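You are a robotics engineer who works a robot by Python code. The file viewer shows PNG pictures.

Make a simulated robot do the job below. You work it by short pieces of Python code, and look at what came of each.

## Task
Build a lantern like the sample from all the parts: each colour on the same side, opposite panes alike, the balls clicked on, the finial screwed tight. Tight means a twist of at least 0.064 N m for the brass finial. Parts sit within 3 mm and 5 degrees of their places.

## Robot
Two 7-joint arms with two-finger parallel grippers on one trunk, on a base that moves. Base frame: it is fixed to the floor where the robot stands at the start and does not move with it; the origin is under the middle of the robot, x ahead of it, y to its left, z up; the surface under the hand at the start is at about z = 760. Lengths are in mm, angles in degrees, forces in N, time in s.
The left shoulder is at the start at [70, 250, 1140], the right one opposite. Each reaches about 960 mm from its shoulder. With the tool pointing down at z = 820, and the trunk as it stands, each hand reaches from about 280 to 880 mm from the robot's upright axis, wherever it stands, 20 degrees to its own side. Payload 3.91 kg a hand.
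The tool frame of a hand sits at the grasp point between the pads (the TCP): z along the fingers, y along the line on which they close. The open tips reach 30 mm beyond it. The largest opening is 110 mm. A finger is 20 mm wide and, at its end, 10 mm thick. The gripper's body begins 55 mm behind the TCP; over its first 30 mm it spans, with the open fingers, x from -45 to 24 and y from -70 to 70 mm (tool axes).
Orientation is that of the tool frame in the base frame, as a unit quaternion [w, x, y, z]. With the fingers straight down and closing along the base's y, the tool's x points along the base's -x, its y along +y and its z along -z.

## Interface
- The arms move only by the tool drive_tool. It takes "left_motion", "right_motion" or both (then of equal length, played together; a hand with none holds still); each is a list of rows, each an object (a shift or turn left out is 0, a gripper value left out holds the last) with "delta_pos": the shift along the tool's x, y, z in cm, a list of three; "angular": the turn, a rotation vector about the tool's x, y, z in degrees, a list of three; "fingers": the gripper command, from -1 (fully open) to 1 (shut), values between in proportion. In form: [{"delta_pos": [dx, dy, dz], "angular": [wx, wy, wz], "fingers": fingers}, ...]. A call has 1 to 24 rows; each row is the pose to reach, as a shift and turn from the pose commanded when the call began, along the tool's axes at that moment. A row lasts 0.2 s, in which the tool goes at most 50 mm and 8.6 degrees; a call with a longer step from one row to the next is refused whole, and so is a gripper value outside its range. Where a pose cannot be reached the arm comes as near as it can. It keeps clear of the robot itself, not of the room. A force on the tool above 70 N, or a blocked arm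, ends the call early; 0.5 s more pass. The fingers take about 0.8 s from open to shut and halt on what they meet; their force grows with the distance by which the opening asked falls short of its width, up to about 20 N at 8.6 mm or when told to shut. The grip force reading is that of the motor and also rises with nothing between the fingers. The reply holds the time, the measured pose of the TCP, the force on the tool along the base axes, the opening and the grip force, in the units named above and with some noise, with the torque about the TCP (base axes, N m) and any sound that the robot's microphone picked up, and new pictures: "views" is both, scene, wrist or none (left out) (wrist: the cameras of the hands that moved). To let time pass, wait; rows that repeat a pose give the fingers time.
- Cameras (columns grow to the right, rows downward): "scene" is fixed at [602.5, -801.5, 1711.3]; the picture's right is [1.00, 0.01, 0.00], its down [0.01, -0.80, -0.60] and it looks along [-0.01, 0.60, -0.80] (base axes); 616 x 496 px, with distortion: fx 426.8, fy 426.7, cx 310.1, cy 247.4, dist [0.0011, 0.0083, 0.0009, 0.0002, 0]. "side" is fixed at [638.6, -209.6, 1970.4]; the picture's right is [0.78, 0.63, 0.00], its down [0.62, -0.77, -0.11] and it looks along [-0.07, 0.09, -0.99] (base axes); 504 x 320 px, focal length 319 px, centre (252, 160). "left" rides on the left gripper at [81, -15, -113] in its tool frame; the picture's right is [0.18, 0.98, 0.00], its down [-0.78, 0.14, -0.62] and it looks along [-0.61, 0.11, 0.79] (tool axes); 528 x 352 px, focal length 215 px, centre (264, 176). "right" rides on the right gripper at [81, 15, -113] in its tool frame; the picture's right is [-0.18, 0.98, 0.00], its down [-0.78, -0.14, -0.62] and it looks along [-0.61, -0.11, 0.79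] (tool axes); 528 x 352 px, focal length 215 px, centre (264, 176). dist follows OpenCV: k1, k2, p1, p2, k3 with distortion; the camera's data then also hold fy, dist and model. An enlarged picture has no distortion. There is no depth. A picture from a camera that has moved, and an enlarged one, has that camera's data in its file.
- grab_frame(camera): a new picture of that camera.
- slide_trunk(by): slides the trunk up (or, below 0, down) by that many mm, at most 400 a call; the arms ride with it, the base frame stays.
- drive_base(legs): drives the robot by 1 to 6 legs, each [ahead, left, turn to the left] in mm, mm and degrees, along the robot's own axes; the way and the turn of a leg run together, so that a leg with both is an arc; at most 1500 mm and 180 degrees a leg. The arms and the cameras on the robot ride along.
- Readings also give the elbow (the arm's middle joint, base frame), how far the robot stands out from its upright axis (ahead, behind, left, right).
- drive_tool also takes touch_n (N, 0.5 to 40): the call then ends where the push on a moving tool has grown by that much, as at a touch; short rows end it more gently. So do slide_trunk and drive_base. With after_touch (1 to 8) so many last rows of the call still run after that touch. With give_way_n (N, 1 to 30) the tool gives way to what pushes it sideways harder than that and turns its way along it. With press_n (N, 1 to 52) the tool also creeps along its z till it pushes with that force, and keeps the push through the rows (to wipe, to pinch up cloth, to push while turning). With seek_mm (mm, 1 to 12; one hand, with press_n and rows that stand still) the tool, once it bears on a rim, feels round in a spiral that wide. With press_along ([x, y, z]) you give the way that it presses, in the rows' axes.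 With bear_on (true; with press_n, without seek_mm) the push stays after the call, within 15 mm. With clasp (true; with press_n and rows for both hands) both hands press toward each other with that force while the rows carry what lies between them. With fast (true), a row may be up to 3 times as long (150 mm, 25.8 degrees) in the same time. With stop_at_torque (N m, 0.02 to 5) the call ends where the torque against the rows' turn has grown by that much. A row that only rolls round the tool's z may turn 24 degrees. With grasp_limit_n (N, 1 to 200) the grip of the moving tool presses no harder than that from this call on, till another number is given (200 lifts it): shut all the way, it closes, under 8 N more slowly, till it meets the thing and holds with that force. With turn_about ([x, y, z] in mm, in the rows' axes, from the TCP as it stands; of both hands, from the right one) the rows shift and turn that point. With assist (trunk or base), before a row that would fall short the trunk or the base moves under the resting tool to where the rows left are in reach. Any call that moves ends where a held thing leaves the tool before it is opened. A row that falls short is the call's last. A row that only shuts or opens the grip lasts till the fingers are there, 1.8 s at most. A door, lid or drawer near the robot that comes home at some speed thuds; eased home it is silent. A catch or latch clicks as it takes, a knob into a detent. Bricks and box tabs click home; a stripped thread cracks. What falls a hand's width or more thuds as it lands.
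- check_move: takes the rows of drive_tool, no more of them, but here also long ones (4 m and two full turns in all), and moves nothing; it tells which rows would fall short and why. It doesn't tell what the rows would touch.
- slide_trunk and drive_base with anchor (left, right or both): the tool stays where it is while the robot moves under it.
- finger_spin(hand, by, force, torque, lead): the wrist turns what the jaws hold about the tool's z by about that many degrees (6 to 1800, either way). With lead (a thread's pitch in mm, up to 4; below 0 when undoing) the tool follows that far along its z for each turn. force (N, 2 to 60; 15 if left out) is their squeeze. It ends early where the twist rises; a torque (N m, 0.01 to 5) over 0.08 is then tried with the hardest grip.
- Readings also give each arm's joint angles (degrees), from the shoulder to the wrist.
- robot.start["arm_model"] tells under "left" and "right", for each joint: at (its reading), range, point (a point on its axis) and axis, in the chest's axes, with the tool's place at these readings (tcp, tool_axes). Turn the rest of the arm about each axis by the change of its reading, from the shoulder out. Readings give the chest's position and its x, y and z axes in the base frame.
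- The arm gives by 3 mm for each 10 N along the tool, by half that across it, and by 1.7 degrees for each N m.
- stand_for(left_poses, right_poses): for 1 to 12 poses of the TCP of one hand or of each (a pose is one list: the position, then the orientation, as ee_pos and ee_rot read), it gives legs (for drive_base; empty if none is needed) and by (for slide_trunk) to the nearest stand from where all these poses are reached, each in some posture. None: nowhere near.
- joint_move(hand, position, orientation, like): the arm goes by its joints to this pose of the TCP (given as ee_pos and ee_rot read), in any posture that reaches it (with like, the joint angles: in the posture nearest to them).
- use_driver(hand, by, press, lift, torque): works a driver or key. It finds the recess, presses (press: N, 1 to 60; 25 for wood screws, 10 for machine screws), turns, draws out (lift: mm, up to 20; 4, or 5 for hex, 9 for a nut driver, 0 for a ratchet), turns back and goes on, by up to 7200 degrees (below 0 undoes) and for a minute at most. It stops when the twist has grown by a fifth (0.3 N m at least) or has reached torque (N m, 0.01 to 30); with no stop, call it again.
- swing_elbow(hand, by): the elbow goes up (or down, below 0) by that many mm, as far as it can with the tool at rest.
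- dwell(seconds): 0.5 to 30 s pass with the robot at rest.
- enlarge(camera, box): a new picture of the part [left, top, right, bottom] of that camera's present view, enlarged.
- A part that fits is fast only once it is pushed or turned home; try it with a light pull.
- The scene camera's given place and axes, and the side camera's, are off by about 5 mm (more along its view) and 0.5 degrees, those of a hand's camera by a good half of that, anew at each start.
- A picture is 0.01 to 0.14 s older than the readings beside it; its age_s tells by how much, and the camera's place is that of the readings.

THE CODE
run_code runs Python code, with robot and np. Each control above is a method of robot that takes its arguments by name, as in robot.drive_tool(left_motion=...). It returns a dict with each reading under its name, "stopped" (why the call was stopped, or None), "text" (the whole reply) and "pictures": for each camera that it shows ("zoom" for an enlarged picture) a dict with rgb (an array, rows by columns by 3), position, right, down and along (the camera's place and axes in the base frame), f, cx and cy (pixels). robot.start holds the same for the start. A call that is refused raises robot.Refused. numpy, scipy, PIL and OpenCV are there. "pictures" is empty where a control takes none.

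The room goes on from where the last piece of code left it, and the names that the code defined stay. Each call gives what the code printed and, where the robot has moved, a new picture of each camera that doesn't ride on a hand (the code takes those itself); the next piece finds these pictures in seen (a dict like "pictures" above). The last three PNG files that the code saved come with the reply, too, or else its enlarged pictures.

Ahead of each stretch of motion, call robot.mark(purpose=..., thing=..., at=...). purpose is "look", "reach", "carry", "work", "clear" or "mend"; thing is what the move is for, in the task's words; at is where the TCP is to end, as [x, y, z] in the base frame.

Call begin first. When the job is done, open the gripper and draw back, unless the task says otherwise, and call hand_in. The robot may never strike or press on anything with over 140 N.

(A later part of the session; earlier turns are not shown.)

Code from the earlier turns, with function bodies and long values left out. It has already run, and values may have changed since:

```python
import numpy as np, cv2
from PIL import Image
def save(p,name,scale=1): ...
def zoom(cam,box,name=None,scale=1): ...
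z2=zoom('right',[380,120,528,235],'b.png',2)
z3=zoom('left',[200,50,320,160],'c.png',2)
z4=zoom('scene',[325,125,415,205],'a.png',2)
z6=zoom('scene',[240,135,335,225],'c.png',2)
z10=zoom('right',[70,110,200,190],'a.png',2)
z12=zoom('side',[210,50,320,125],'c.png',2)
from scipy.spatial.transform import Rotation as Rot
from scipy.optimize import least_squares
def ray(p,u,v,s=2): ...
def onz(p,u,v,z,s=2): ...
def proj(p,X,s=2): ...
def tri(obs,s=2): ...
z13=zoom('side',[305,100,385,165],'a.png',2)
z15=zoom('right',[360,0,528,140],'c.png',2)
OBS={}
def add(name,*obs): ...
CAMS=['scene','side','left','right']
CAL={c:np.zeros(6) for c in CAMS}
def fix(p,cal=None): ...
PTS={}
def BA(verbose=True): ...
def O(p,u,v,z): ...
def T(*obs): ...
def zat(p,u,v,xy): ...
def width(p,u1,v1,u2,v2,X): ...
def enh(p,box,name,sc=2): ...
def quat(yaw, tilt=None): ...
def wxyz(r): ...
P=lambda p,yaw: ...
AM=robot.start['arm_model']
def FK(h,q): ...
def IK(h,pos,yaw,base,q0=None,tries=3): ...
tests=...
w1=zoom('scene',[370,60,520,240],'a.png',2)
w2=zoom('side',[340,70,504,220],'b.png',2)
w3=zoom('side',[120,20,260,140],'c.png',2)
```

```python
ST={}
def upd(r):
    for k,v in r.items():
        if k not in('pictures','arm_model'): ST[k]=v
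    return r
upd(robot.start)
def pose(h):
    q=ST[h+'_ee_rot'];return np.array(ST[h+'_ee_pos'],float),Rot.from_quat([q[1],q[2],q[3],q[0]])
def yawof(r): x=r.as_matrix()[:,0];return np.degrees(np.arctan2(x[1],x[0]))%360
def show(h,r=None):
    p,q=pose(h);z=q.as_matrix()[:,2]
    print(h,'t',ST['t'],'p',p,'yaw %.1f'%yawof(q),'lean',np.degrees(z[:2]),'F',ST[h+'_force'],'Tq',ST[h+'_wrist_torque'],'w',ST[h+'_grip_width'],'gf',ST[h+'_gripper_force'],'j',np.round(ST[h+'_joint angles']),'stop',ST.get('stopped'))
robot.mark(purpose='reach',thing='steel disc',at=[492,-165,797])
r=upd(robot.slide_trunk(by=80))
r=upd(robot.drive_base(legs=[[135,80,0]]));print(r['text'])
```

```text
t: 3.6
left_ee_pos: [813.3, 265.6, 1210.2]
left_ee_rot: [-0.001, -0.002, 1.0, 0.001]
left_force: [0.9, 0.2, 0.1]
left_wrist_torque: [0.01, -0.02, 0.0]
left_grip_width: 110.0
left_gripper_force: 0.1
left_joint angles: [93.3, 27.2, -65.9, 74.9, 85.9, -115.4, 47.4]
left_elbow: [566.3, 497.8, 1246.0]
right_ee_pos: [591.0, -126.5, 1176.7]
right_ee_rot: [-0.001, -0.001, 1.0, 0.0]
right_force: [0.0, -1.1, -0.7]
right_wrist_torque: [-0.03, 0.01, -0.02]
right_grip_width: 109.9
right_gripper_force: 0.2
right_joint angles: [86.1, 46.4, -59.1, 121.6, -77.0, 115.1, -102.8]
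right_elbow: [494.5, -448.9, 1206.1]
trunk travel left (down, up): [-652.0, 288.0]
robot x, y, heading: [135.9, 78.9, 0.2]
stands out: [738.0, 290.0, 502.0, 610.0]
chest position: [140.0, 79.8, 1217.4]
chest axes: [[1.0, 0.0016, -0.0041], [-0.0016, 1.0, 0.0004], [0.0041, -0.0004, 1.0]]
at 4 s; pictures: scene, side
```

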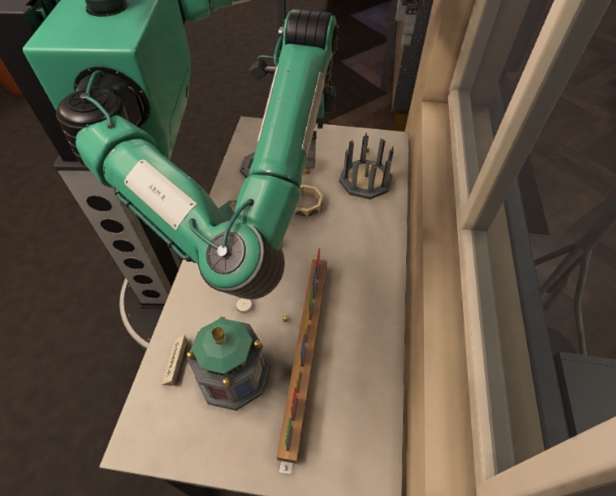

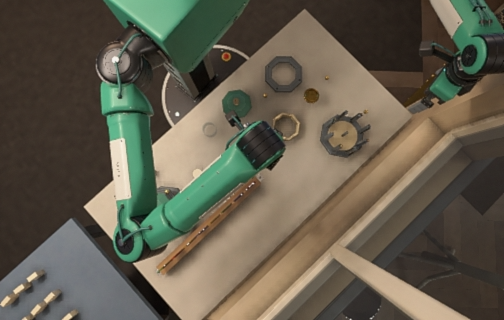

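```python
from scipy.spatial.transform import Slerp
FING={'left':-1.0,'right':-1.0}
def fw(w): return float(np.clip(1-w/55.,-1,1))
def curve(pts,blend):
    pts=[np.array(p,float) for p in pts];out=[pts[0]];marks=[0]
    for i in range(1,len(pts)-1):
        a,b,c=pts[i-1],pts[i],pts[i+1];la,lc=np.linalg.norm(b-a),np.linalg.norm(c-b)
        bl=blend[i-1] if hasattr(blend,'__len__') else blend
        da=min(bl,la*(1 if i==1 else .5));dc=min(bl,lc*(1 if i==len(pts)-2 else .5))
        p0=b+(a-b)*da/max(la,1e-9);p2=b+(c-b)*dc/max(lc,1e-9)
        ts=np.linspace(0,1,21)
        for j,t in enumerate(ts):
            out.append((1-t)**2*p0+2*t*(1-t)*b+t*t*p2)
            if j==10: marks.append(len(out)-1)
    out.append(pts[-1]);marks.append(len(out)-1)
    out=np.array(out);s=np.r_[0,np.cumsum(np.linalg.norm(np.diff(out,axis=0),axis=1)+1e-6)]
    return out,s,s[marks]
def plan(h,wps,v=42,w=7.5,blend=40,n=None,grip=None,gspan=(0,1),start=None):
    # wps: list of (pos, yaw or Rotation or None)
    p0,r0=start or pose(h)
    pts=[p0]+[wp[0] for wp in wps];out,s,sm=curve(pts,blend)
    ks=[0.];rs=[r0]
    for wp,si in zip(wps,sm[1:]):
        if wp[1] is not None:
            ks.append(si);rs.append(rs[-1] if isinstance(wp[1],str) else (wp[1] if isinstance(wp[1],Rot) else quat(wp[1])))
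    if ks[-1]<s[-1]: ks.append(s[-1]);rs.append(rs[-1])
    sl=Slerp(ks,Rot.concatenate(rs))
    ss=np.linspace(0,s[-1],600);ss[-1]=min(ss[-1],ks[-1]);RR=sl(ss)
    da=np.degrees((RR[:-1].inv()*RR[1:]).magnitude())
    cost=np.maximum(np.diff(ss)/v,da/w)+1e-9;c=np.r_[0,np.cumsum(cost)];C=c[-1]
    ramp=2.0 if C>2 else max(C,1.0)
    N=max(int(np.ceil(C+ramp)),2) if n is None else n
    t=np.arange(1,N+1,dtype=float);ra=min(ramp,N/2);vm=C/(N-ra)
    u=np.where(t<ra,vm*t*t/(2*ra),np.where(t>N-ra,C-vm*(N-t)**2/(2*ra),vm*(t-ra/2)))
    si=np.interp(u,c,ss);Pp=np.stack([np.interp(si,s,out[:,k]) for k in range(3)],1);Rr=sl(np.clip(si,0,ks[-1]))
    f0=FING[h];f1=f0 if grip is None else fw(grip)
    fr=np.clip((t/N-gspan[0])/max(gspan[1]-gspan[0],1e-6),0,1)
    return [(Pp[i],Rr[i],f0+(f1-f0)*fr[i]) for i in range(N)]
def torows(pl,p0,r0):
    return [{'delta_pos':[float(x) for x in r0.inv().apply(p-p0)/10],'angular':[float(x) for x in np.degrees((r0.inv()*r).as_rotvec())],'fingers':float(f)} for p,r,f in pl]
def run(left=None,right=None,check=False,quiet=False,**kw):
    pls={h:list(p) for h,p in(('left',left),('right',right)) if p}
    N=max(len(p) for p in pls.values())
    for p in pls.values(): p+= [p[-1]]*(N-len(p))
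    if check:
        idx=np.unique(np.linspace(0,N-1,min(N,24)).round().astype(int))
        r=robot.check_move(**{h+'_motion':torows([p[i] for i in idx],*pose(h)) for h,p in pls.items()});print(N,'rows:',r['text']);return r
    ref={h:pose(h) for h in pls};i=0
    while i<N:
        j=min(N,i+24)
        r=upd(robot.drive_tool(**{h+'_motion':torows(p[i:j],*ref[h]) for h,p in pls.items()},**kw))
        for h,p in pls.items(): ref[h]=(p[j-1][0],p[j-1][1]);FING[h]=p[j-1][2]
        i=j
        if r['stopped']: break
    if not quiet:
        for h in pls: show(h)
        ex=[l for l in r['text'].split('\n') if not any(l.startswith(k) for k in('t:','left_','right_','trunk','robot x','stands','chest'))]
        if ex: print(ex)
    return r
def snap(cam,X,half,name=None,aspect=1.5):
    # enlarged picture round the world point X; half = half height of the box in px
    if cam in('left','right'): p=robot.grab_frame(camera=cam)['pictures'][cam]
    else: p=dict(robot.start['pictures'][cam])
    p['cam']=cam;H,W=p['rgb'].shape[:2];u,v=proj(fix(p),np.array(X,float),1)[0]
    hw=half*W/H
    u=np.clip(u,hw,W-hw);v=np.clip(v,half,H-half)
    z=zoom(cam,[u-hw,v-half,u+hw,v+half],name,2);z['cam']=cam
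    if cam in('left','right'): z['tool']=pose(cam)
    return z
def full(cam,name=None):
    p=robot.grab_frame(camera=cam)['pictures'][cam];p['cam']=cam
    if cam in('left','right'): p['tool']=pose(cam)
    if name: save(p,name,2)
    return p
pr=plan('right',[([492,-165,880],140)]);pl=plan('left',[([570,330,1000],180)],n=len(pr),grip=80)
pr=plan('right',[([492,-165,880],140)],grip=76)
print(len(pr),len(pl));run(pl,pr,check=True);
```

```text
10 10
10 rows: every row is in reach
at 4 s; pictures: scene, side
```

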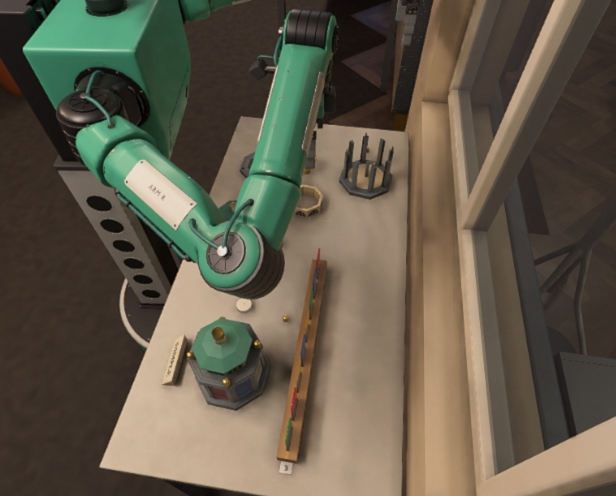

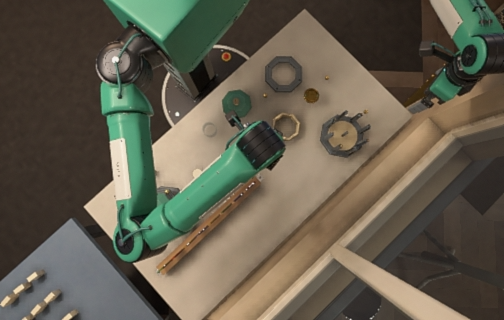

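```python
y1=snap('right',[763,174,830],50);y2=snap('right',[577,63,800],45);y3=snap('right',[610,-230,830],60)
y4=zoom('side',[185,85,260,145]);y4['cam']='side'
robot.mark(purpose='reach',thing='steel disc',at=[492,-165,797])
r=run(pl,pr);print(ST['right_elbow'],ST['chest position'])
y5=full('right','a.png');y6=snap('right',[425,-449,830],45,'b.png');y7=full('left','c.png')
```

```text
left t 6.6 p [ 571.1  329.5 1001.6] yaw 179.9 lean [-0.   -0.23] F [0.2, 0.5, -1.1] Tq [-0.03, 0.02, -0.03] w 79.9 gf 0.0 j [ 84.  60. -87. 130.  86. -90.  69.] stop None
right t 6.6 p [ 490.6 -165.4  881.7] yaw 140.1 lean [ 0.22 -0.08] F [-0.2, -0.8, -0.7] Tq [-0.01, 0.02, 0.02] w 76.2 gf 0.0 j [  64.   63.  -90.  138. -116.   83.  -64.] stop None
["left joints allow a turn about the tool's z of: [240.0, -100.0]", "right joints allow a turn about the tool's z of: [240.0, -110.0]"]
[382.0, -516.1, 1125.5] [139.5, 80.7, 1216.2]
at 7 s; pictures: scene, side, a.png, b.png, c.png
```

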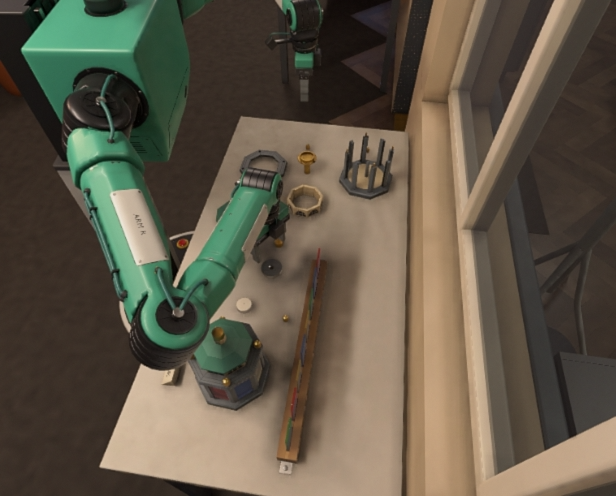

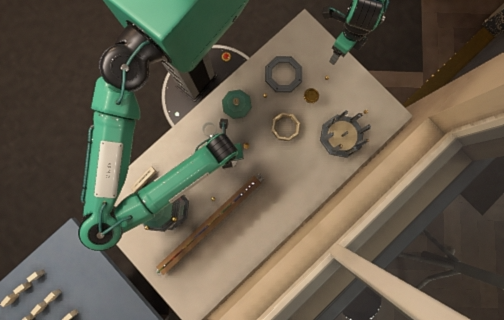

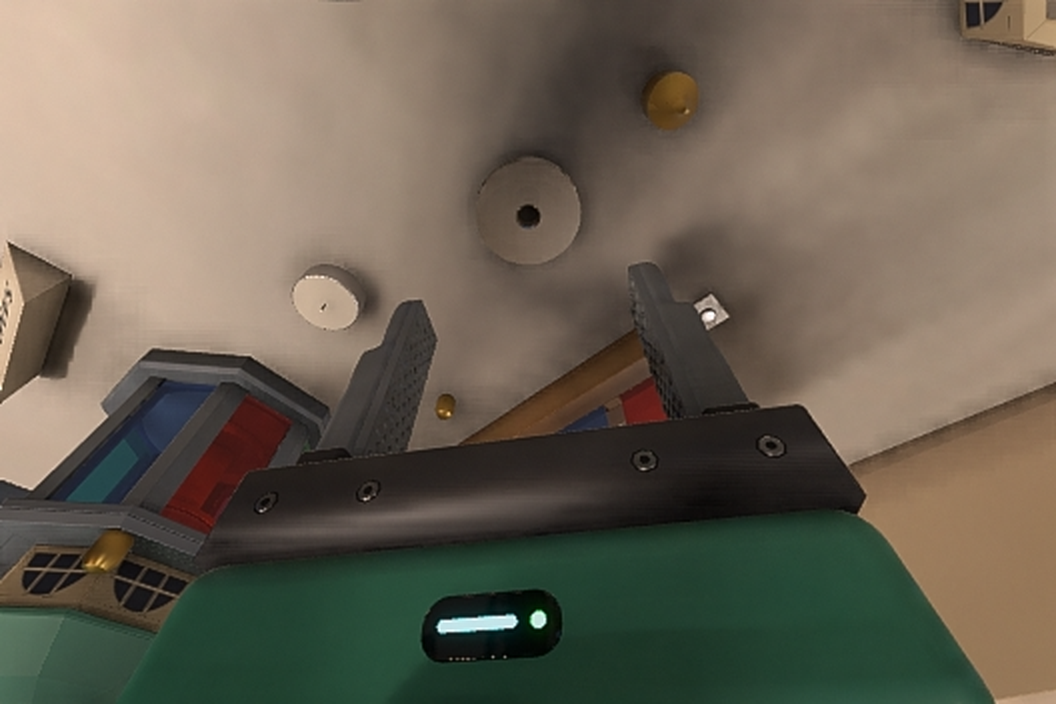

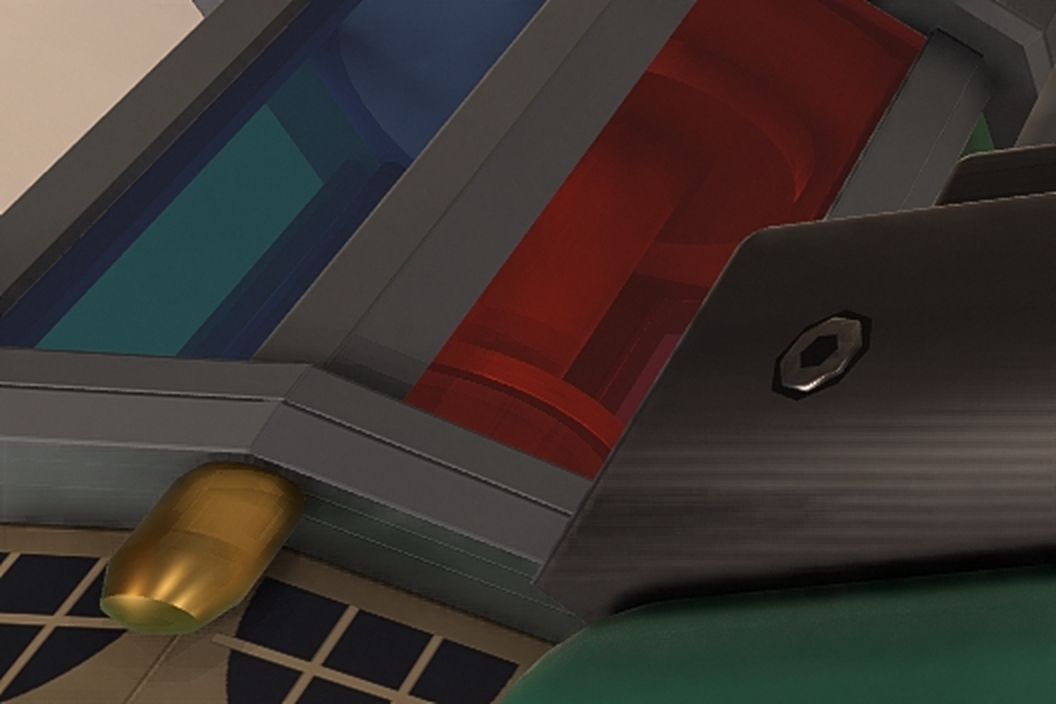

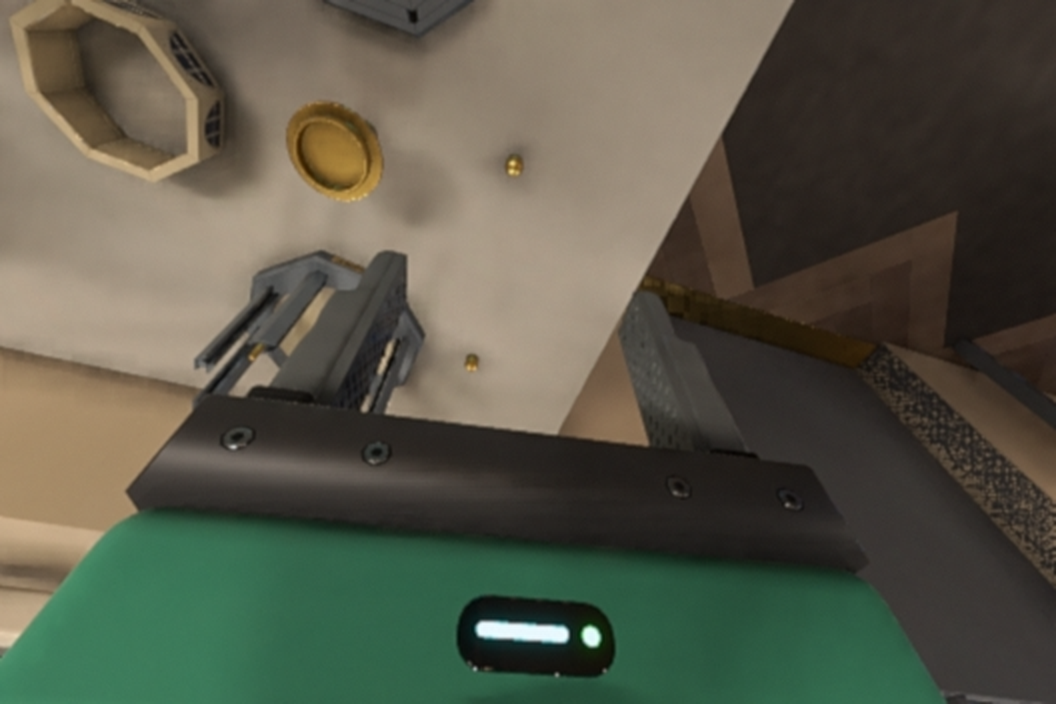

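```python
y8=snap('right',[497,-130,780],58,'a.png');y9=snap('right',[432,-280,780],40);y10=snap('right',[620,-143,770],30)
y11=snap('left',[578,130,810],68,'b.png')
im=np.hstack([y9['rgb'],y10['rgb']]);Image.fromarray(im).save('c.png')
```

```text
at 7 s; pictures: a.png, b.png, c.png
```

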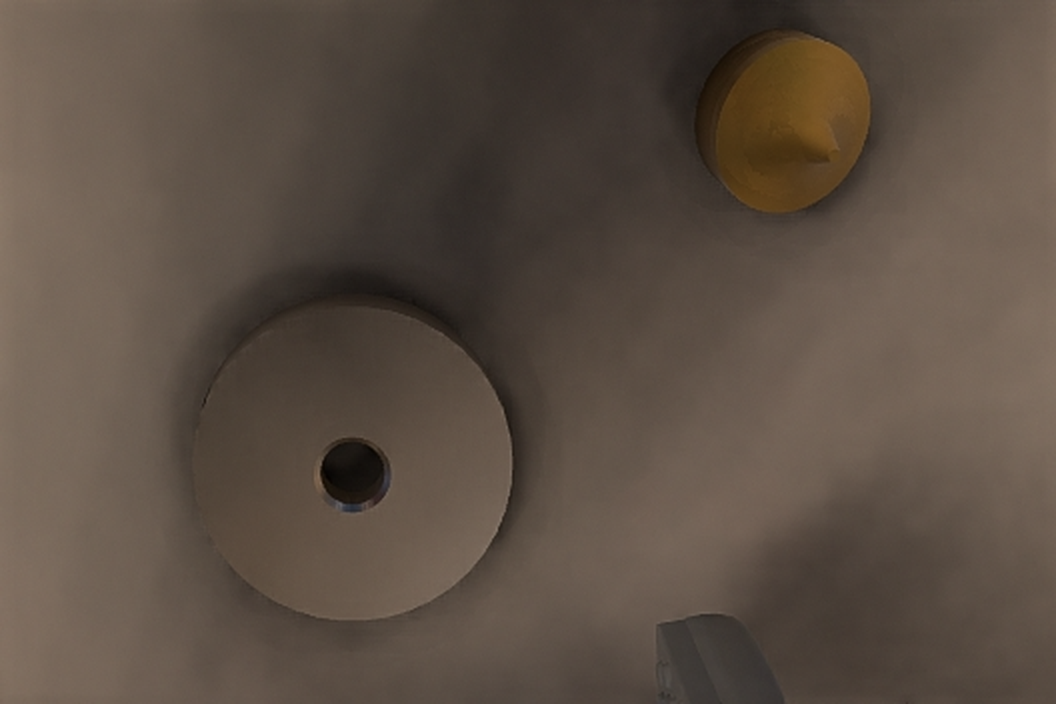

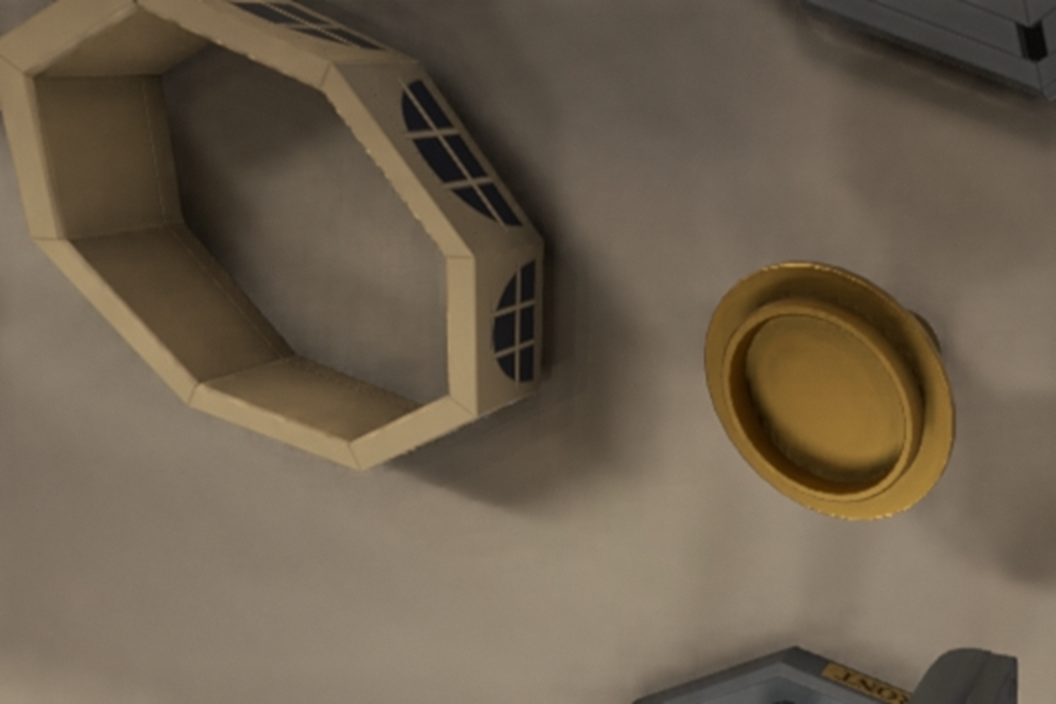

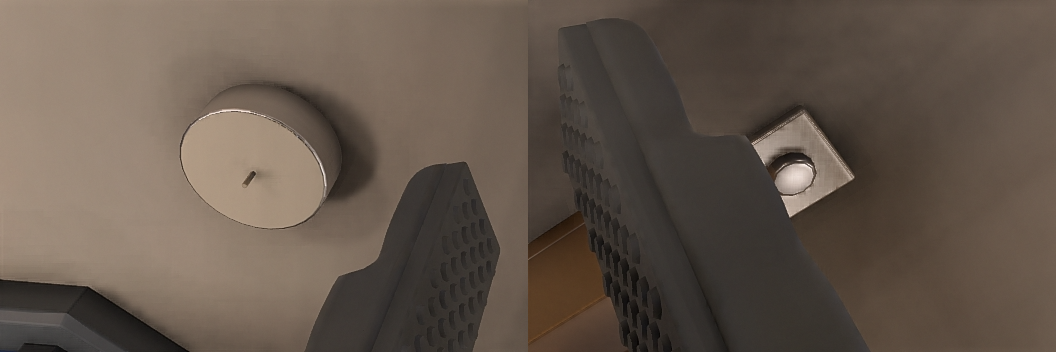

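```python
save(y1,'a.png',2);save(y2,'b.png',2);save(y4,'c.png',2)
```

```text
at 7 s; pictures: a.png, b.png, c.png
```

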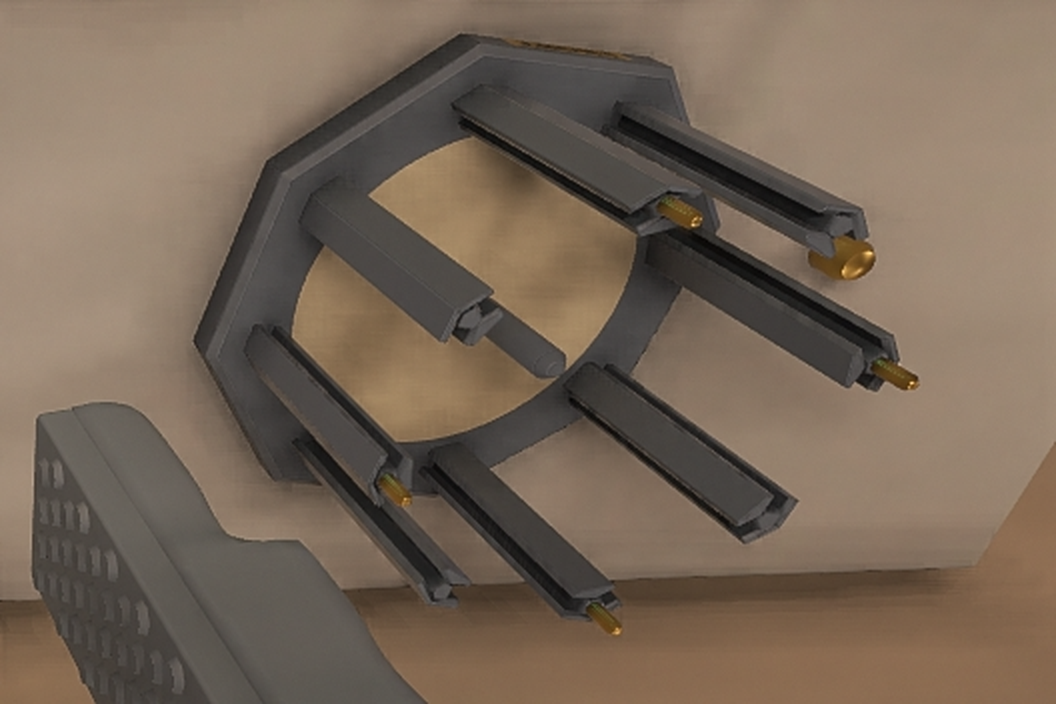

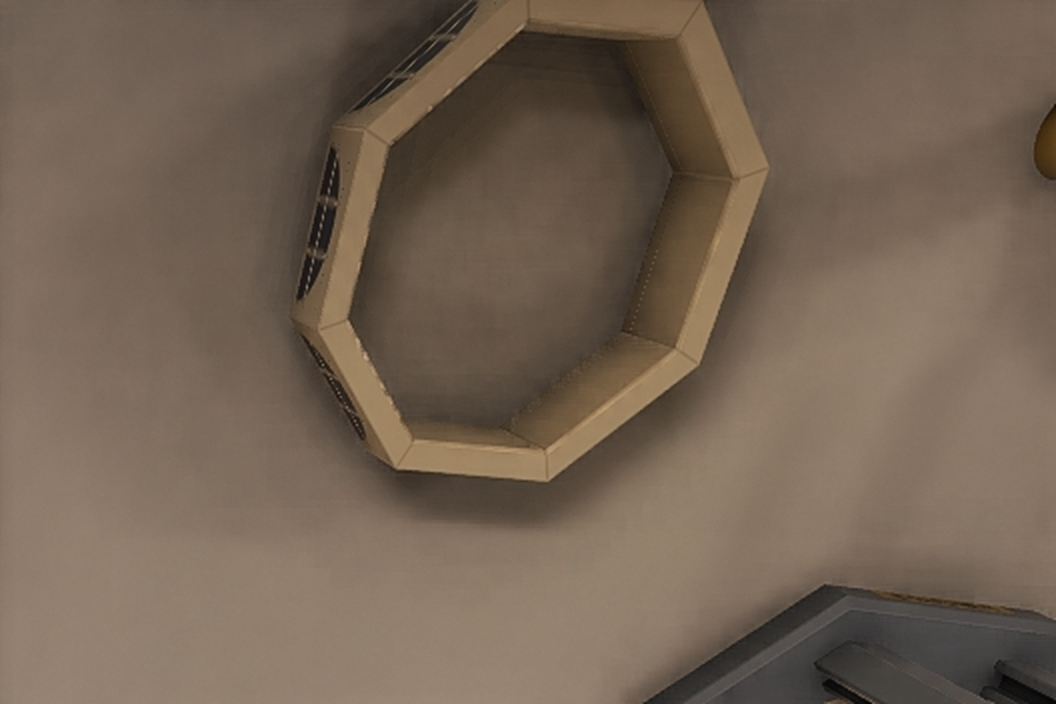

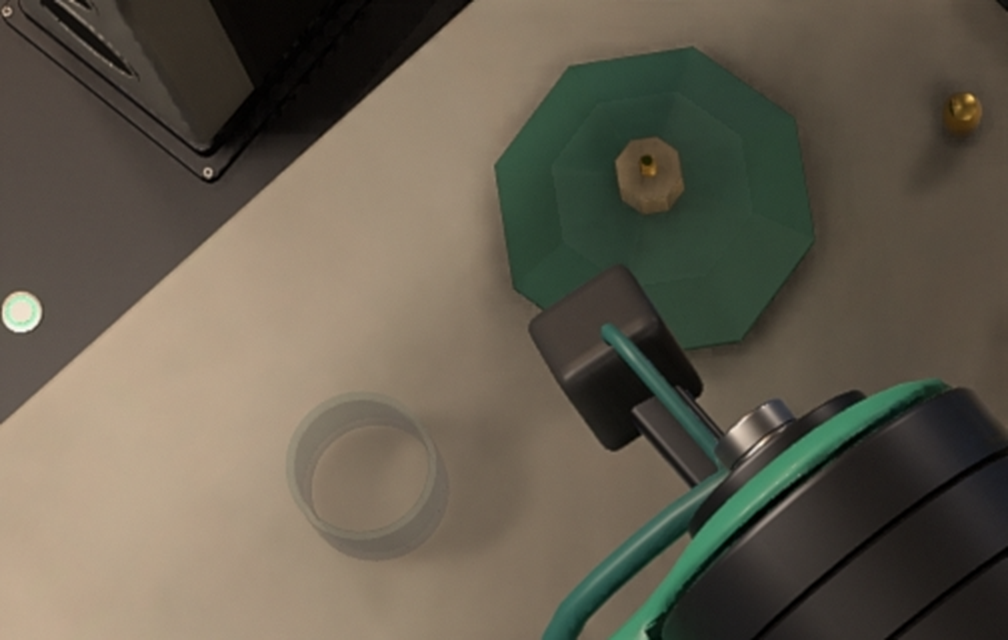

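```python
add('pinA',(y1,696,220));add('pinB',(y1,405,499));add('pinC',(y1,617,629));add('pinD',(y1,914,384))
add('cA',(y1,461,35),(y2,826,585),(y11,794,646));add('cAB',(y1,267,162));add('cB',(y1,194,342))
add('cpin',(z4,593,450),(z3,475,403),(z2,610,398),(z13,527,319),(y1,552,369))
add('g2',(y2,769,168),(y11,474,258));add('g3',(y2,698,363),(y11,475,416));add('g4',(y2,549,481),(y11,359,471));add('g5',(y2,397,470),(y11,189,404));add('g6',(y2,317,331),(y11,32,238));add('g7',(y2,364,129));add('g1',(y11,331,63))
add('disc',(y8,352,474));add('fintip',(y8,834,156));add('wick',(y9,508,344));add('screw',(y10,532,352));add('h1',(y11,1031,42))
add('cup',(z6,834,231),(z12,904,383),(z15,957,507),(y11,822,403))
BA()
```

```text
scene [ 3.87 -2.13  7.53 -0.17 -0.34 -0.33] [1.78 2.14 1.8  0.11 0.09 0.07]
side [ 0.63 -1.59  4.58 -0.11 -0.14 -0.61] [2.3  2.03 1.96 0.1  0.11 0.07]
left [ 2.7   0.8  -1.35  0.1   0.4  -0.32] [1.24 1.22 1.78 0.12 0.16 0.09]
right [-0.31 -2.86 -5.27 -0.2   0.26 -0.13] [0.81 1.28 1.44 0.08 0.1  0.07]
pinA [692.67 170.89 896.26] [0.84 0.7  1.95] [1.01 1.43 1.   0.21 1.05]
pinB [766.54 111.72 895.41] [0.84 0.68 1.92] [0.73 1.39 0.34 0.77 1.64]
pinC [825.44 185.46 895.69] [0.93 0.72 1.99] [1.02 0.38 0.65 0.69 1.08]
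pinD [751.96 244.56 896.2 ] [0.93 0.77 2.04] [1.18 1.72 1.85 0.91 2.83]
cA [675.74 169.5  767.63] [0.88 0.71 1.99] [0.81 1.38 1.35 0.36 1.52 1.13 1.51]
cAB [706.74 112.5  768.2 ] [0.88 0.77 2.04] [1.13 0.92 4.92 1.48 1.2 ]
cB [768.49  94.78 768.02] [0.89 0.84 2.08] [1.47 1.57 0.63 0.67]
cBC [826.43 129.96 763.31] [1.06 1.57 2.59] [2.77 4.16]
g0 [521.26  58.75 802.12] [0.79 0.83 2.01] [0.47 1.18 0.82]
g1 [531.36  97.49 802.44] [0.8  0.69 1.86] [2.66 2.6  1.34 1.04]
g2 [565.7  118.4  802.52] [0.8  0.67 1.88] [2.1  3.11 2.32 1.33 0.56]
g3 [604.44 108.48 802.34] [0.8  0.67 1.88] [1.79 1.02 1.63 0.58 0.84]
g4 [625.35  73.94 802.91] [0.78 0.67 1.87] [1.21 0.41 0.32 0.84 0.56]
g5 [615.93  34.96 802.47] [0.77 0.67 1.87] [2.23 2.57 1.81 0.38 2.42]
g6 [580.96  14.03 802.21] [0.74 0.68 1.85] [1.63 0.36 0.32 1.77 0.74]
g7 [541.84  23.61 802.33] [0.76 0.76 1.99] [2.19 2.63 1.77 2.51]
sfin [ 425.49 -447.18  997.33] [0.67 0.75 1.81] [0.61 1.13 0.85]
sr0 [ 483.66 -435.18  919.61] [0.65 0.72 1.86] [0.56 2.85 1.77]
sr1 [ 458.04 -397.31  919.34] [0.65 0.73 1.86] [1.9  4.34 2.53]
sr2 [ 413.38 -388.46  918.83] [0.65 0.72 1.86] [2.62 0.52 2.25]
sr3 [ 375.95 -413.52  918.83] [0.65 0.76 1.86] [0.7  0.56]
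sr7 [ 474.54 -480.15  919.82] [0.66 0.74 1.86] [1.19 2.16 1.  ]
fintip [504.61 -80.8  803.3 ] [0.69 0.62 1.91] [1.38 2.34 1.5  1.05 0.38]
disc [ 490.41 -162.7   774.67] [0.64 0.66 1.86] [0.6  0.25 1.25 0.42]
wick [ 431.19 -277.61  781.62] [0.6 0.7 1.8] [0.49 0.85 1.17 1.01]
screw [ 618.43 -139.48  773.07] [0.8  0.63 1.92] [1.42 0.5  0.79]
rk0 [ 598.02 -149.02  795.64] [0.7  0.71 1.91] [0.6 0.8 0.6]
h0 [453.2  164.57 778.94] [0.88 1.09 2.2 ] [0.82 0.37 0.56]
h1 [499.57 246.12 778.69] [0.89 0.75 2.02] [0.68 0.48 1.47 0.7 ]
h2 [418.32 292.73 778.56] [1.06 1.53 2.55] [1.02 0.7 ]
cpin [758.79 178.17 844.08] [0.91 0.76 2.04] [1.89 1.88 1.85 0.74 3.48]
cup [575.23 210.44 832.93] [0.87 0.72 1.94] [3.78 0.66 2.05 0.86]
at 7 s; pictures: none, as the robot has not moved
```

```python
def tw(h,X): p,r=pose(h);return p+r.apply(X)
f1=snap('right',tw('right',[0,-38,25]),29);f2=snap('right',tw('right',[0,38,25]),29)
f3=snap('left',tw('left',[0,-40,25]),29);f4=snap('left',tw('left',[0,40,25]),29)
def draw(p,polys,name=None,col=(0,255,255),pts=None,fixed=True):
    im=cv2.resize(np.ascontiguousarray(p['rgb']),None,fx=2,fy=2,interpolation=cv2.INTER_CUBIC);q=fix(p) if fixed else p
    for pl in polys:
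        uv=proj(q,np.array(pl))-.5;cv2.polylines(im,[np.round(uv*16).astype(np.int32)],False,col,1,cv2.LINE_AA,4)
    if pts is not None:
        for uv in proj(q,np.array(pts))-.5: cv2.drawMarker(im,tuple(int(round(x)) for x in uv),(255,0,255),cv2.MARKER_CROSS,9,1)
    if name: Image.fromarray(im).save(name)
    return im
def fpoly(h,s):
    w=ST[h+'_grip_width']/2*s
    return [tw(h,np.array([[10,w,0],[10,w,30],[-10,w,30],[-10,w,0]]))]
Image.fromarray(np.vstack([draw(f1,fpoly('right',-1)),draw(f2,fpoly('right',1))])).save('a.png')
Image.fromarray(np.vstack([draw(f3,fpoly('left',-1)),draw(f4,fpoly('left',1))])).save('b.png')
```

```text
at 7 s; pictures: a.png, b.png
```

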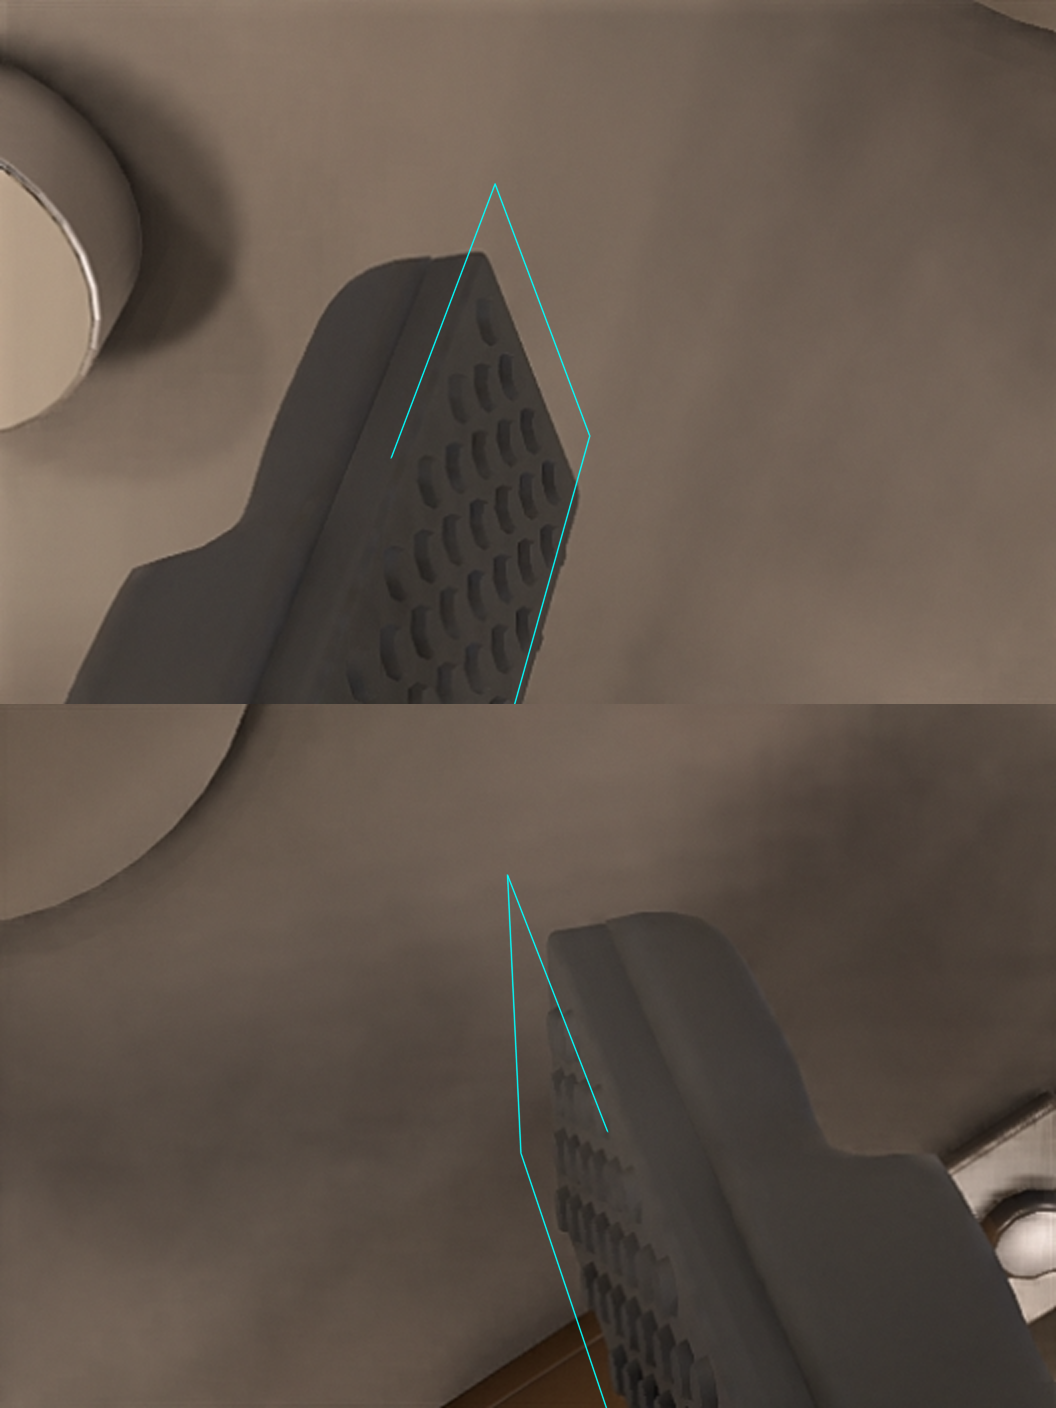

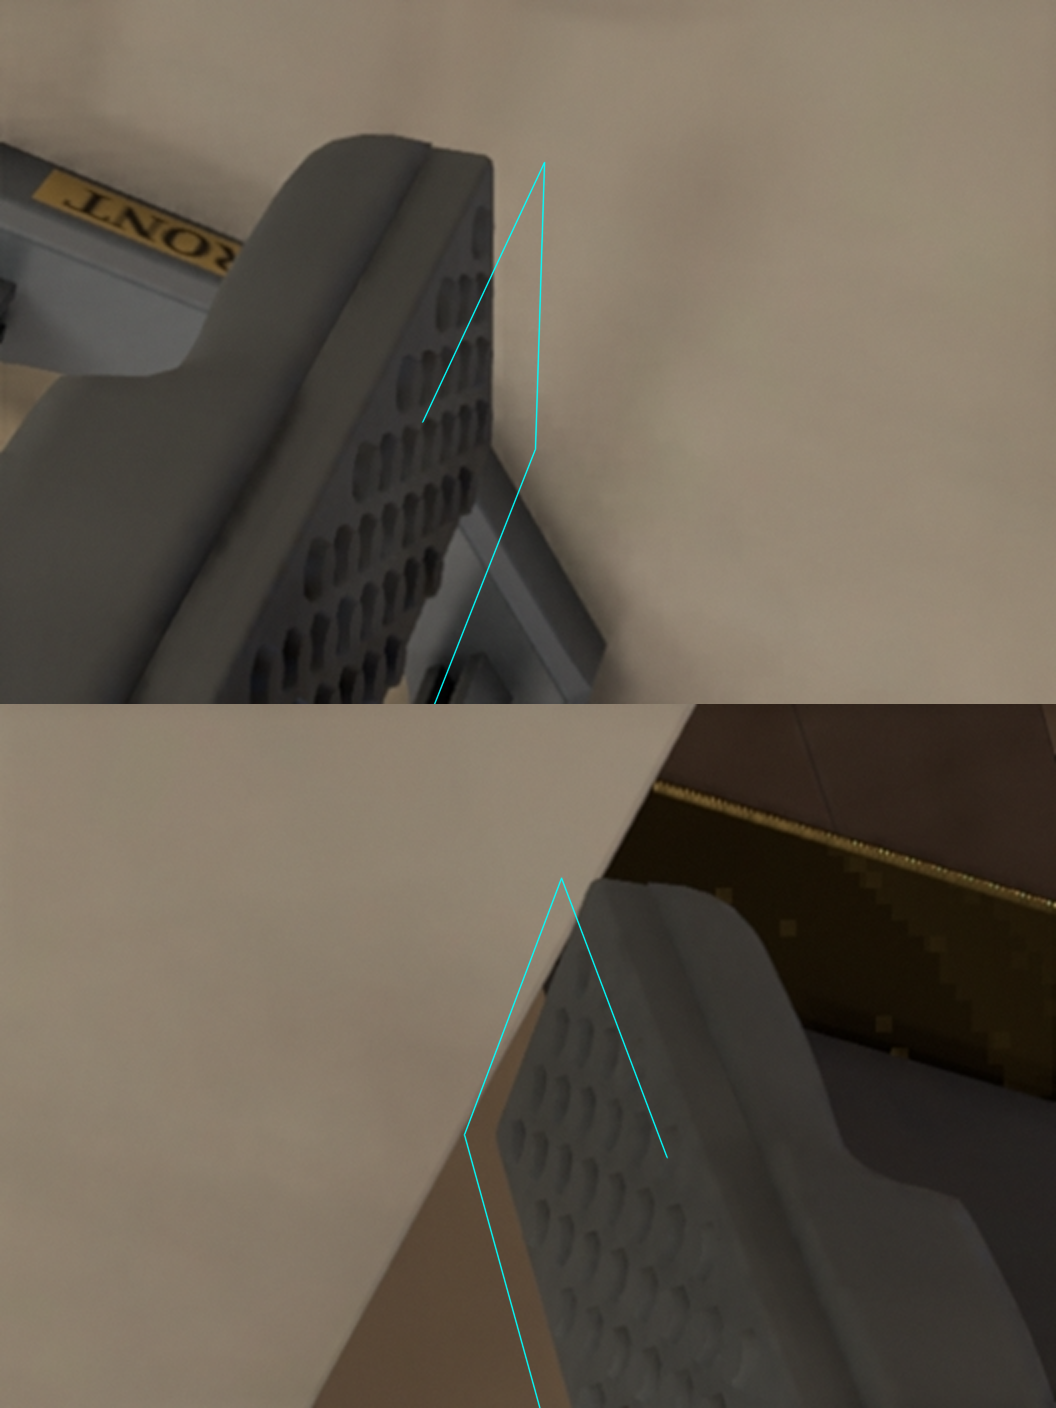

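```python
def camM(p):
    M=np.stack([p['right'],p['down'],p['along']],1);U,_,Vt=np.linalg.svd(M);return U@Vt
def mount(p,tool):
    t,r=tool;return r.inv().apply(p['position']-t),r.as_matrix().T@camM(p)
MNT={'right':mount(f1,pose('right')),'left':mount(f3,pose('left'))}
for h in MNT: print(h,MNT[h][0],np.round(MNT[h][1].T,4).tolist())
def toolof(p):
    t,M=MNT[p['cam']];Rm=camM(p)@M.T;return p['position']-Rm@t,Rot.from_matrix(Rm)
FOBS=[(f1,-1,76.2,1,485,252),(f1,-1,76.2,-1,578,492),(f2,1,76.2,1,547,229),(f2,1,76.2,-1,549,500),(f3,-1,79.9,1,494,156),(f3,-1,79.9,-1,492,445),(f4,1,79.9,1,594,174),(f4,1,79.9,-1,497,429),
(z10,-1,109.9,1,970,379),(z10,-1,109.9,-1,1047,538),(y1,1,109.9,1,36,414),(y1,1,109.9,-1,32,583),(z15,1,109.9,1,102,649),(z3,-1,110,1,24,468),(z3,1,110,1,1016,631)]
FP=np.array([10,0,30.]);ZC={}
def posekey(p): return (p['cam'],)+tuple(np.round(p['position'],1))
POFF={}
def fix(p,cal=None,poff=None):
    c=(cal or CAL)[p['cam']];M=p.get('_M')
    if M is None: M=p['_M']=camM(p)
    po=(POFF if poff is None else poff).get(posekey(p))
    if po is not None: c=c+po
    M2=M@Rot.from_rotvec(np.radians(c[3:])).as_matrix()
    q=dict(p);q['position']=p['position']+M@c[:3];q['right'],q['down'],q['along']=M2.T
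    return q
def BA(verbose=True):
    global FP
    names=[n for n in OBS if len(OBS[n])>1]
    X0=np.array([tri([(fix(p),u,v) for p,u,v in OBS[n]])[0] for n in names])
    keys=sorted({posekey(p) for n in names for p,u,v in OBS[n] if p['cam'] in('left','right')});nk=len(keys)
    tl={id(o[0]):toolof(o[0]) for o in FOBS}
    def fres(cal,fp):
        r=[]
        for p,s,w,sx,u,v in FOBS:
            t,ro=tl[id(p)];X=t+ro.apply([sx*fp[0],s*(w/2+fp[1]),fp[2]]);q=fix(p,cal,{})
            r.append((proj(q,X)[0]-(u,v))/(2*q['f']/165))
        return np.array(r)
    def res(x):
        cal={c:x[6*i:6*i+6] for i,c in enumerate(CAMS)};fp=x[24:27];po={k:x[27+6*i:33+6*i] for i,k in enumerate(keys)};X=x[27+6*nk:].reshape(-1,3);r=[];cache={}
        for n,Xi in zip(names,X):
            for p,u,v in OBS[n]:
                if id(p) not in cache: cache[id(p)]=fix(p,cal,po)
                q=cache[id(p)];e=proj(q,Xi)[0]-(u,v)
                d=np.linalg.norm(Xi-q['position']); sig=np.hypot(1.5,0.12*2*q['f']/d)
                r.extend(e/sig)
            if n in ZC: r.append((Xi[2]-ZC[n][0])/ZC[n][1])
        for c in CAMS:
            s=1 if c in('scene','side') else .6
            r.extend(cal[c]/(np.array([3.5,3.5,6,.4,.4,.4])*s))
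        for k in keys: r.extend(po[k]/np.array([.25,.25,.25,.05,.05,.05]))
        r.extend((fres(cal,fp)/.2).ravel());r.extend((fp-[10,0,30])/[.7,1.5,.7])
        return np.array(r)
    s=least_squares(res,np.r_[np.concatenate([CAL[c] for c in CAMS]),FP,np.concatenate([POFF.get(k,np.zeros(6)) for k in keys]),X0.ravel()],loss='soft_l1',f_scale=2,max_nfev=15)
    for i,c in enumerate(CAMS): CAL[c]=s.x[6*i:6*i+6]
    FP=s.x[24:27]
    for i,k in enumerate(keys): POFF[k]=s.x[27+6*i:33+6*i]
    cov=np.linalg.inv(s.jac.T@s.jac);sd=np.sqrt(np.diag(cov));o=27+6*nk
    for i,c in enumerate(CAMS): print(c,CAL[c],sd[6*i:6*i+6])
    print('FP',FP,'finger res mm',np.round(np.linalg.norm(fres(CAL,FP),axis=1),2))
    for k in keys: print(k[0],np.array(k[1:]),POFF[k])
    for j,(n,Xi) in enumerate(zip(names,s.x[o:].reshape(-1,3))):
        PTS[n]=Xi
        if verbose is True or (verbose and any(n.startswith(a) for a in verbose)): print(n,Xi,sd[o+3*j:o+3+3*j],np.round([np.linalg.norm(proj(fix(p),Xi)[0]-(u,v)) for p,u,v in OBS[n]],1))
import time;t0=time.time();BA();print(time.time()-t0)
```

```text
right [  79.61   15.64 -113.88] [[-0.1811, 0.9835, 0.001], [-0.7754, -0.1421, -0.6152], [-0.6049, -0.1122, 0.7884]]
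left [  82.27  -15.91 -111.74] [[0.1773, 0.9842, -0.0015], [-0.7774, 0.1391, -0.6135], [-0.6035, 0.1099, 0.7897]]
scene [ 0.01  1.35  8.05 -0.12 -0.16 -0.09] [1.64 2.   1.8  0.1  0.08 0.08]
side [ 0.52 -2.2   6.42 -0.14 -0.15 -0.31] [2.56 2.15 1.67 0.11 0.13 0.07]
left [ 3.87  1.5   3.54  0.31  0.07 -0.04] [0.39 0.68 1.12 0.15 0.13 0.07]
right [-0.9  -6.54 -2.79 -0.25  0.18  0.14] [0.28 0.63 1.06 0.09 0.09 0.06]
FP [ 9.68  0.99 28.9 ] finger res mm [0.27 0.32 0.11 0.72 0.04 0.04 0.06 0.19 0.22 0.04 0.1  0.85 0.24 0.16 0.09]
left [ 488.8  314.2 1113.4] [ 0.03  0.03 -0.01 -0.01  0.01 -0.01]
left [ 600.6  167.5 1242.8] [-0.04 -0.2  -0.11  0.05 -0.01  0.01]
right [ 376.5 -193.7 1210.6] [ 0.   -0.02 -0.27  0.03  0.03  0.05]
right [ 439.1 -102.2  995.3] [ 0.07  0.12  0.1  -0.01  0.    0.  ]
right [ 510.6 -113.  1290.5] [ 0.1   0.15  0.16 -0.06 -0.01  0.01]
pinA [694.06 170.87 892.37] [0.77 0.55 1.53] [1.2 2.4 1.3 0.6 1.7]
pinB [767.7  111.17 891.49] [0.84 0.56 1.5 ] [0.9 1.3 0.6 0.9 2.1]
pinC [826.93 184.56 892.09] [0.98 0.66 1.6 ] [0.4 1.3 0.5 0.8 0.9]
pinD [753.64 244.05 892.79] [0.9  0.71 1.65] [0.9 1.9 1.4 1.  2.2]
cA [676.92 169.25 763.99] [0.81 0.6  1.64] [1.  1.3 2.1 0.5 1.9 1.1 1.8]
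cAB [707.71 112.13 764.34] [0.84 0.68 1.7 ] [1.2 1.1 3.6 1.4 1.1]
cB [769.52  94.05 764.17] [0.91 0.75 1.76] [1.7 1.6 0.7 1. ]
cBC [827.67 128.76 759.69] [1.09 1.5  2.3 ] [2.6 4. ]
g0 [521.59  59.28 798.12] [0.63 0.67 1.65] [0.6 1.4 0.7]
g1 [532.05  97.88 798.78] [0.63 0.52 1.47] [2.2 3.5 1.3 0.7]
g2 [566.58 118.61 798.79] [0.65 0.51 1.48] [1.8 2.3 2.6 0.8 1. ]
g3 [605.28 108.49 798.63] [0.68 0.52 1.49] [2.1 1.  1.7 0.4 1.2]
g4 [626.    73.78 799.22] [0.69 0.53 1.49] [1.2 1.  0.5 0.6 0.6]
g5 [616.36  34.75 798.84] [0.68 0.53 1.49] [2.  1.9 1.4 0.1 2.4]
g6 [581.22  13.94 798.62] [0.64 0.52 1.48] [1.3 1.  0.6 1.4 0.7]
g7 [542.15  23.86 798.42] [0.63 0.57 1.61] [1.8 2.2 2.1 1.7]
sfin [ 422.8  -447.15  992.8 ] [0.59 0.73 1.21] [0.8 1.  1. ]
sr0 [ 481.23 -435.42  914.96] [0.62 0.72 1.31] [0.4 2.7 2. ]
sr1 [ 455.72 -397.32  914.82] [0.6  0.69 1.32] [1.6 4.5 2.2]
sr2 [ 411.03 -388.24  914.37] [0.59 0.66 1.32] [2.5 0.5 2.2]
sr3 [ 373.42 -413.12  914.26] [0.59 0.7  1.3 ] [1.  0.8]
sr7 [ 471.84 -480.45  915.05] [0.65 0.78 1.29] [1.3 1.8 0.9]
fintip [504.08 -80.45 798.97] [0.57 0.41 1.51] [1.5 2.  1.2 0.8 0.6]
disc [ 489.48 -162.39  770.27] [0.55 0.48 1.43] [0.5 0.3 1.  0.4]
wick [ 429.59 -277.19  777.04] [0.53 0.6  1.29] [0.2 1.  1.  0.6]
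screw [ 617.94 -139.77  768.73] [0.81 0.48 1.51] [1.9 0.6 0.9]
rk0 [ 597.41 -149.27  791.29] [0.67 0.55 1.53] [1.  0.8 0.9]
h0 [453.92 165.58 775.14] [0.66 0.99 1.88] [0.5 0.3 0.4]
h1 [501.02 247.06 775.11] [0.68 0.53 1.65] [1.2 1.1 0.6 0.8]
h2 [419.79 293.72 775.28] [0.84 1.46 2.25] [0.7 0.5]
cpin [760.18 177.62 840.41] [0.9  0.68 1.66] [1.9 2.5 1.8 0.6 3.7]
cup [576.68 210.94 829.38] [0.69 0.48 1.52] [2.9 1.1 2.9 0.1]
20.813663005828857
at 7 s; pictures: none, as the robot has not moved
```

```python
for i in range(3):
    r=robot.grab_frame(camera='right');print({k:v for k,v in r.items() if k!='pictures'},r['pictures']['right']['position'])
print(pose('right')[0],ST['right_ee_rot'],pose('left')[0],ST['left_ee_rot'])
r=robot.check_move(right_motion=[{'delta_pos':[0,0,0]}]);print(r)
```

```text
{'stopped': None, 'text': 'taken', 'taken': ''} [ 439.1 -102.2  995.3]
{'stopped': None, 'text': 'taken', 'taken': ''} [ 439.1 -102.2  995.3]
{'stopped': None, 'text': 'taken', 'taken': ''} [ 439.1 -102.2  995.3]
[ 490.6 -165.4  881.7] [0.002, 0.341, 0.94, 0.0] [ 571.1  329.5 1001.6] [0.0, 0.001, 1.0, -0.002]
{'stopped': None, 'text': 'every row is in reach', 'every row is in reach': '', 'pictures': {}}
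at 7 s; pictures: scene, side
```

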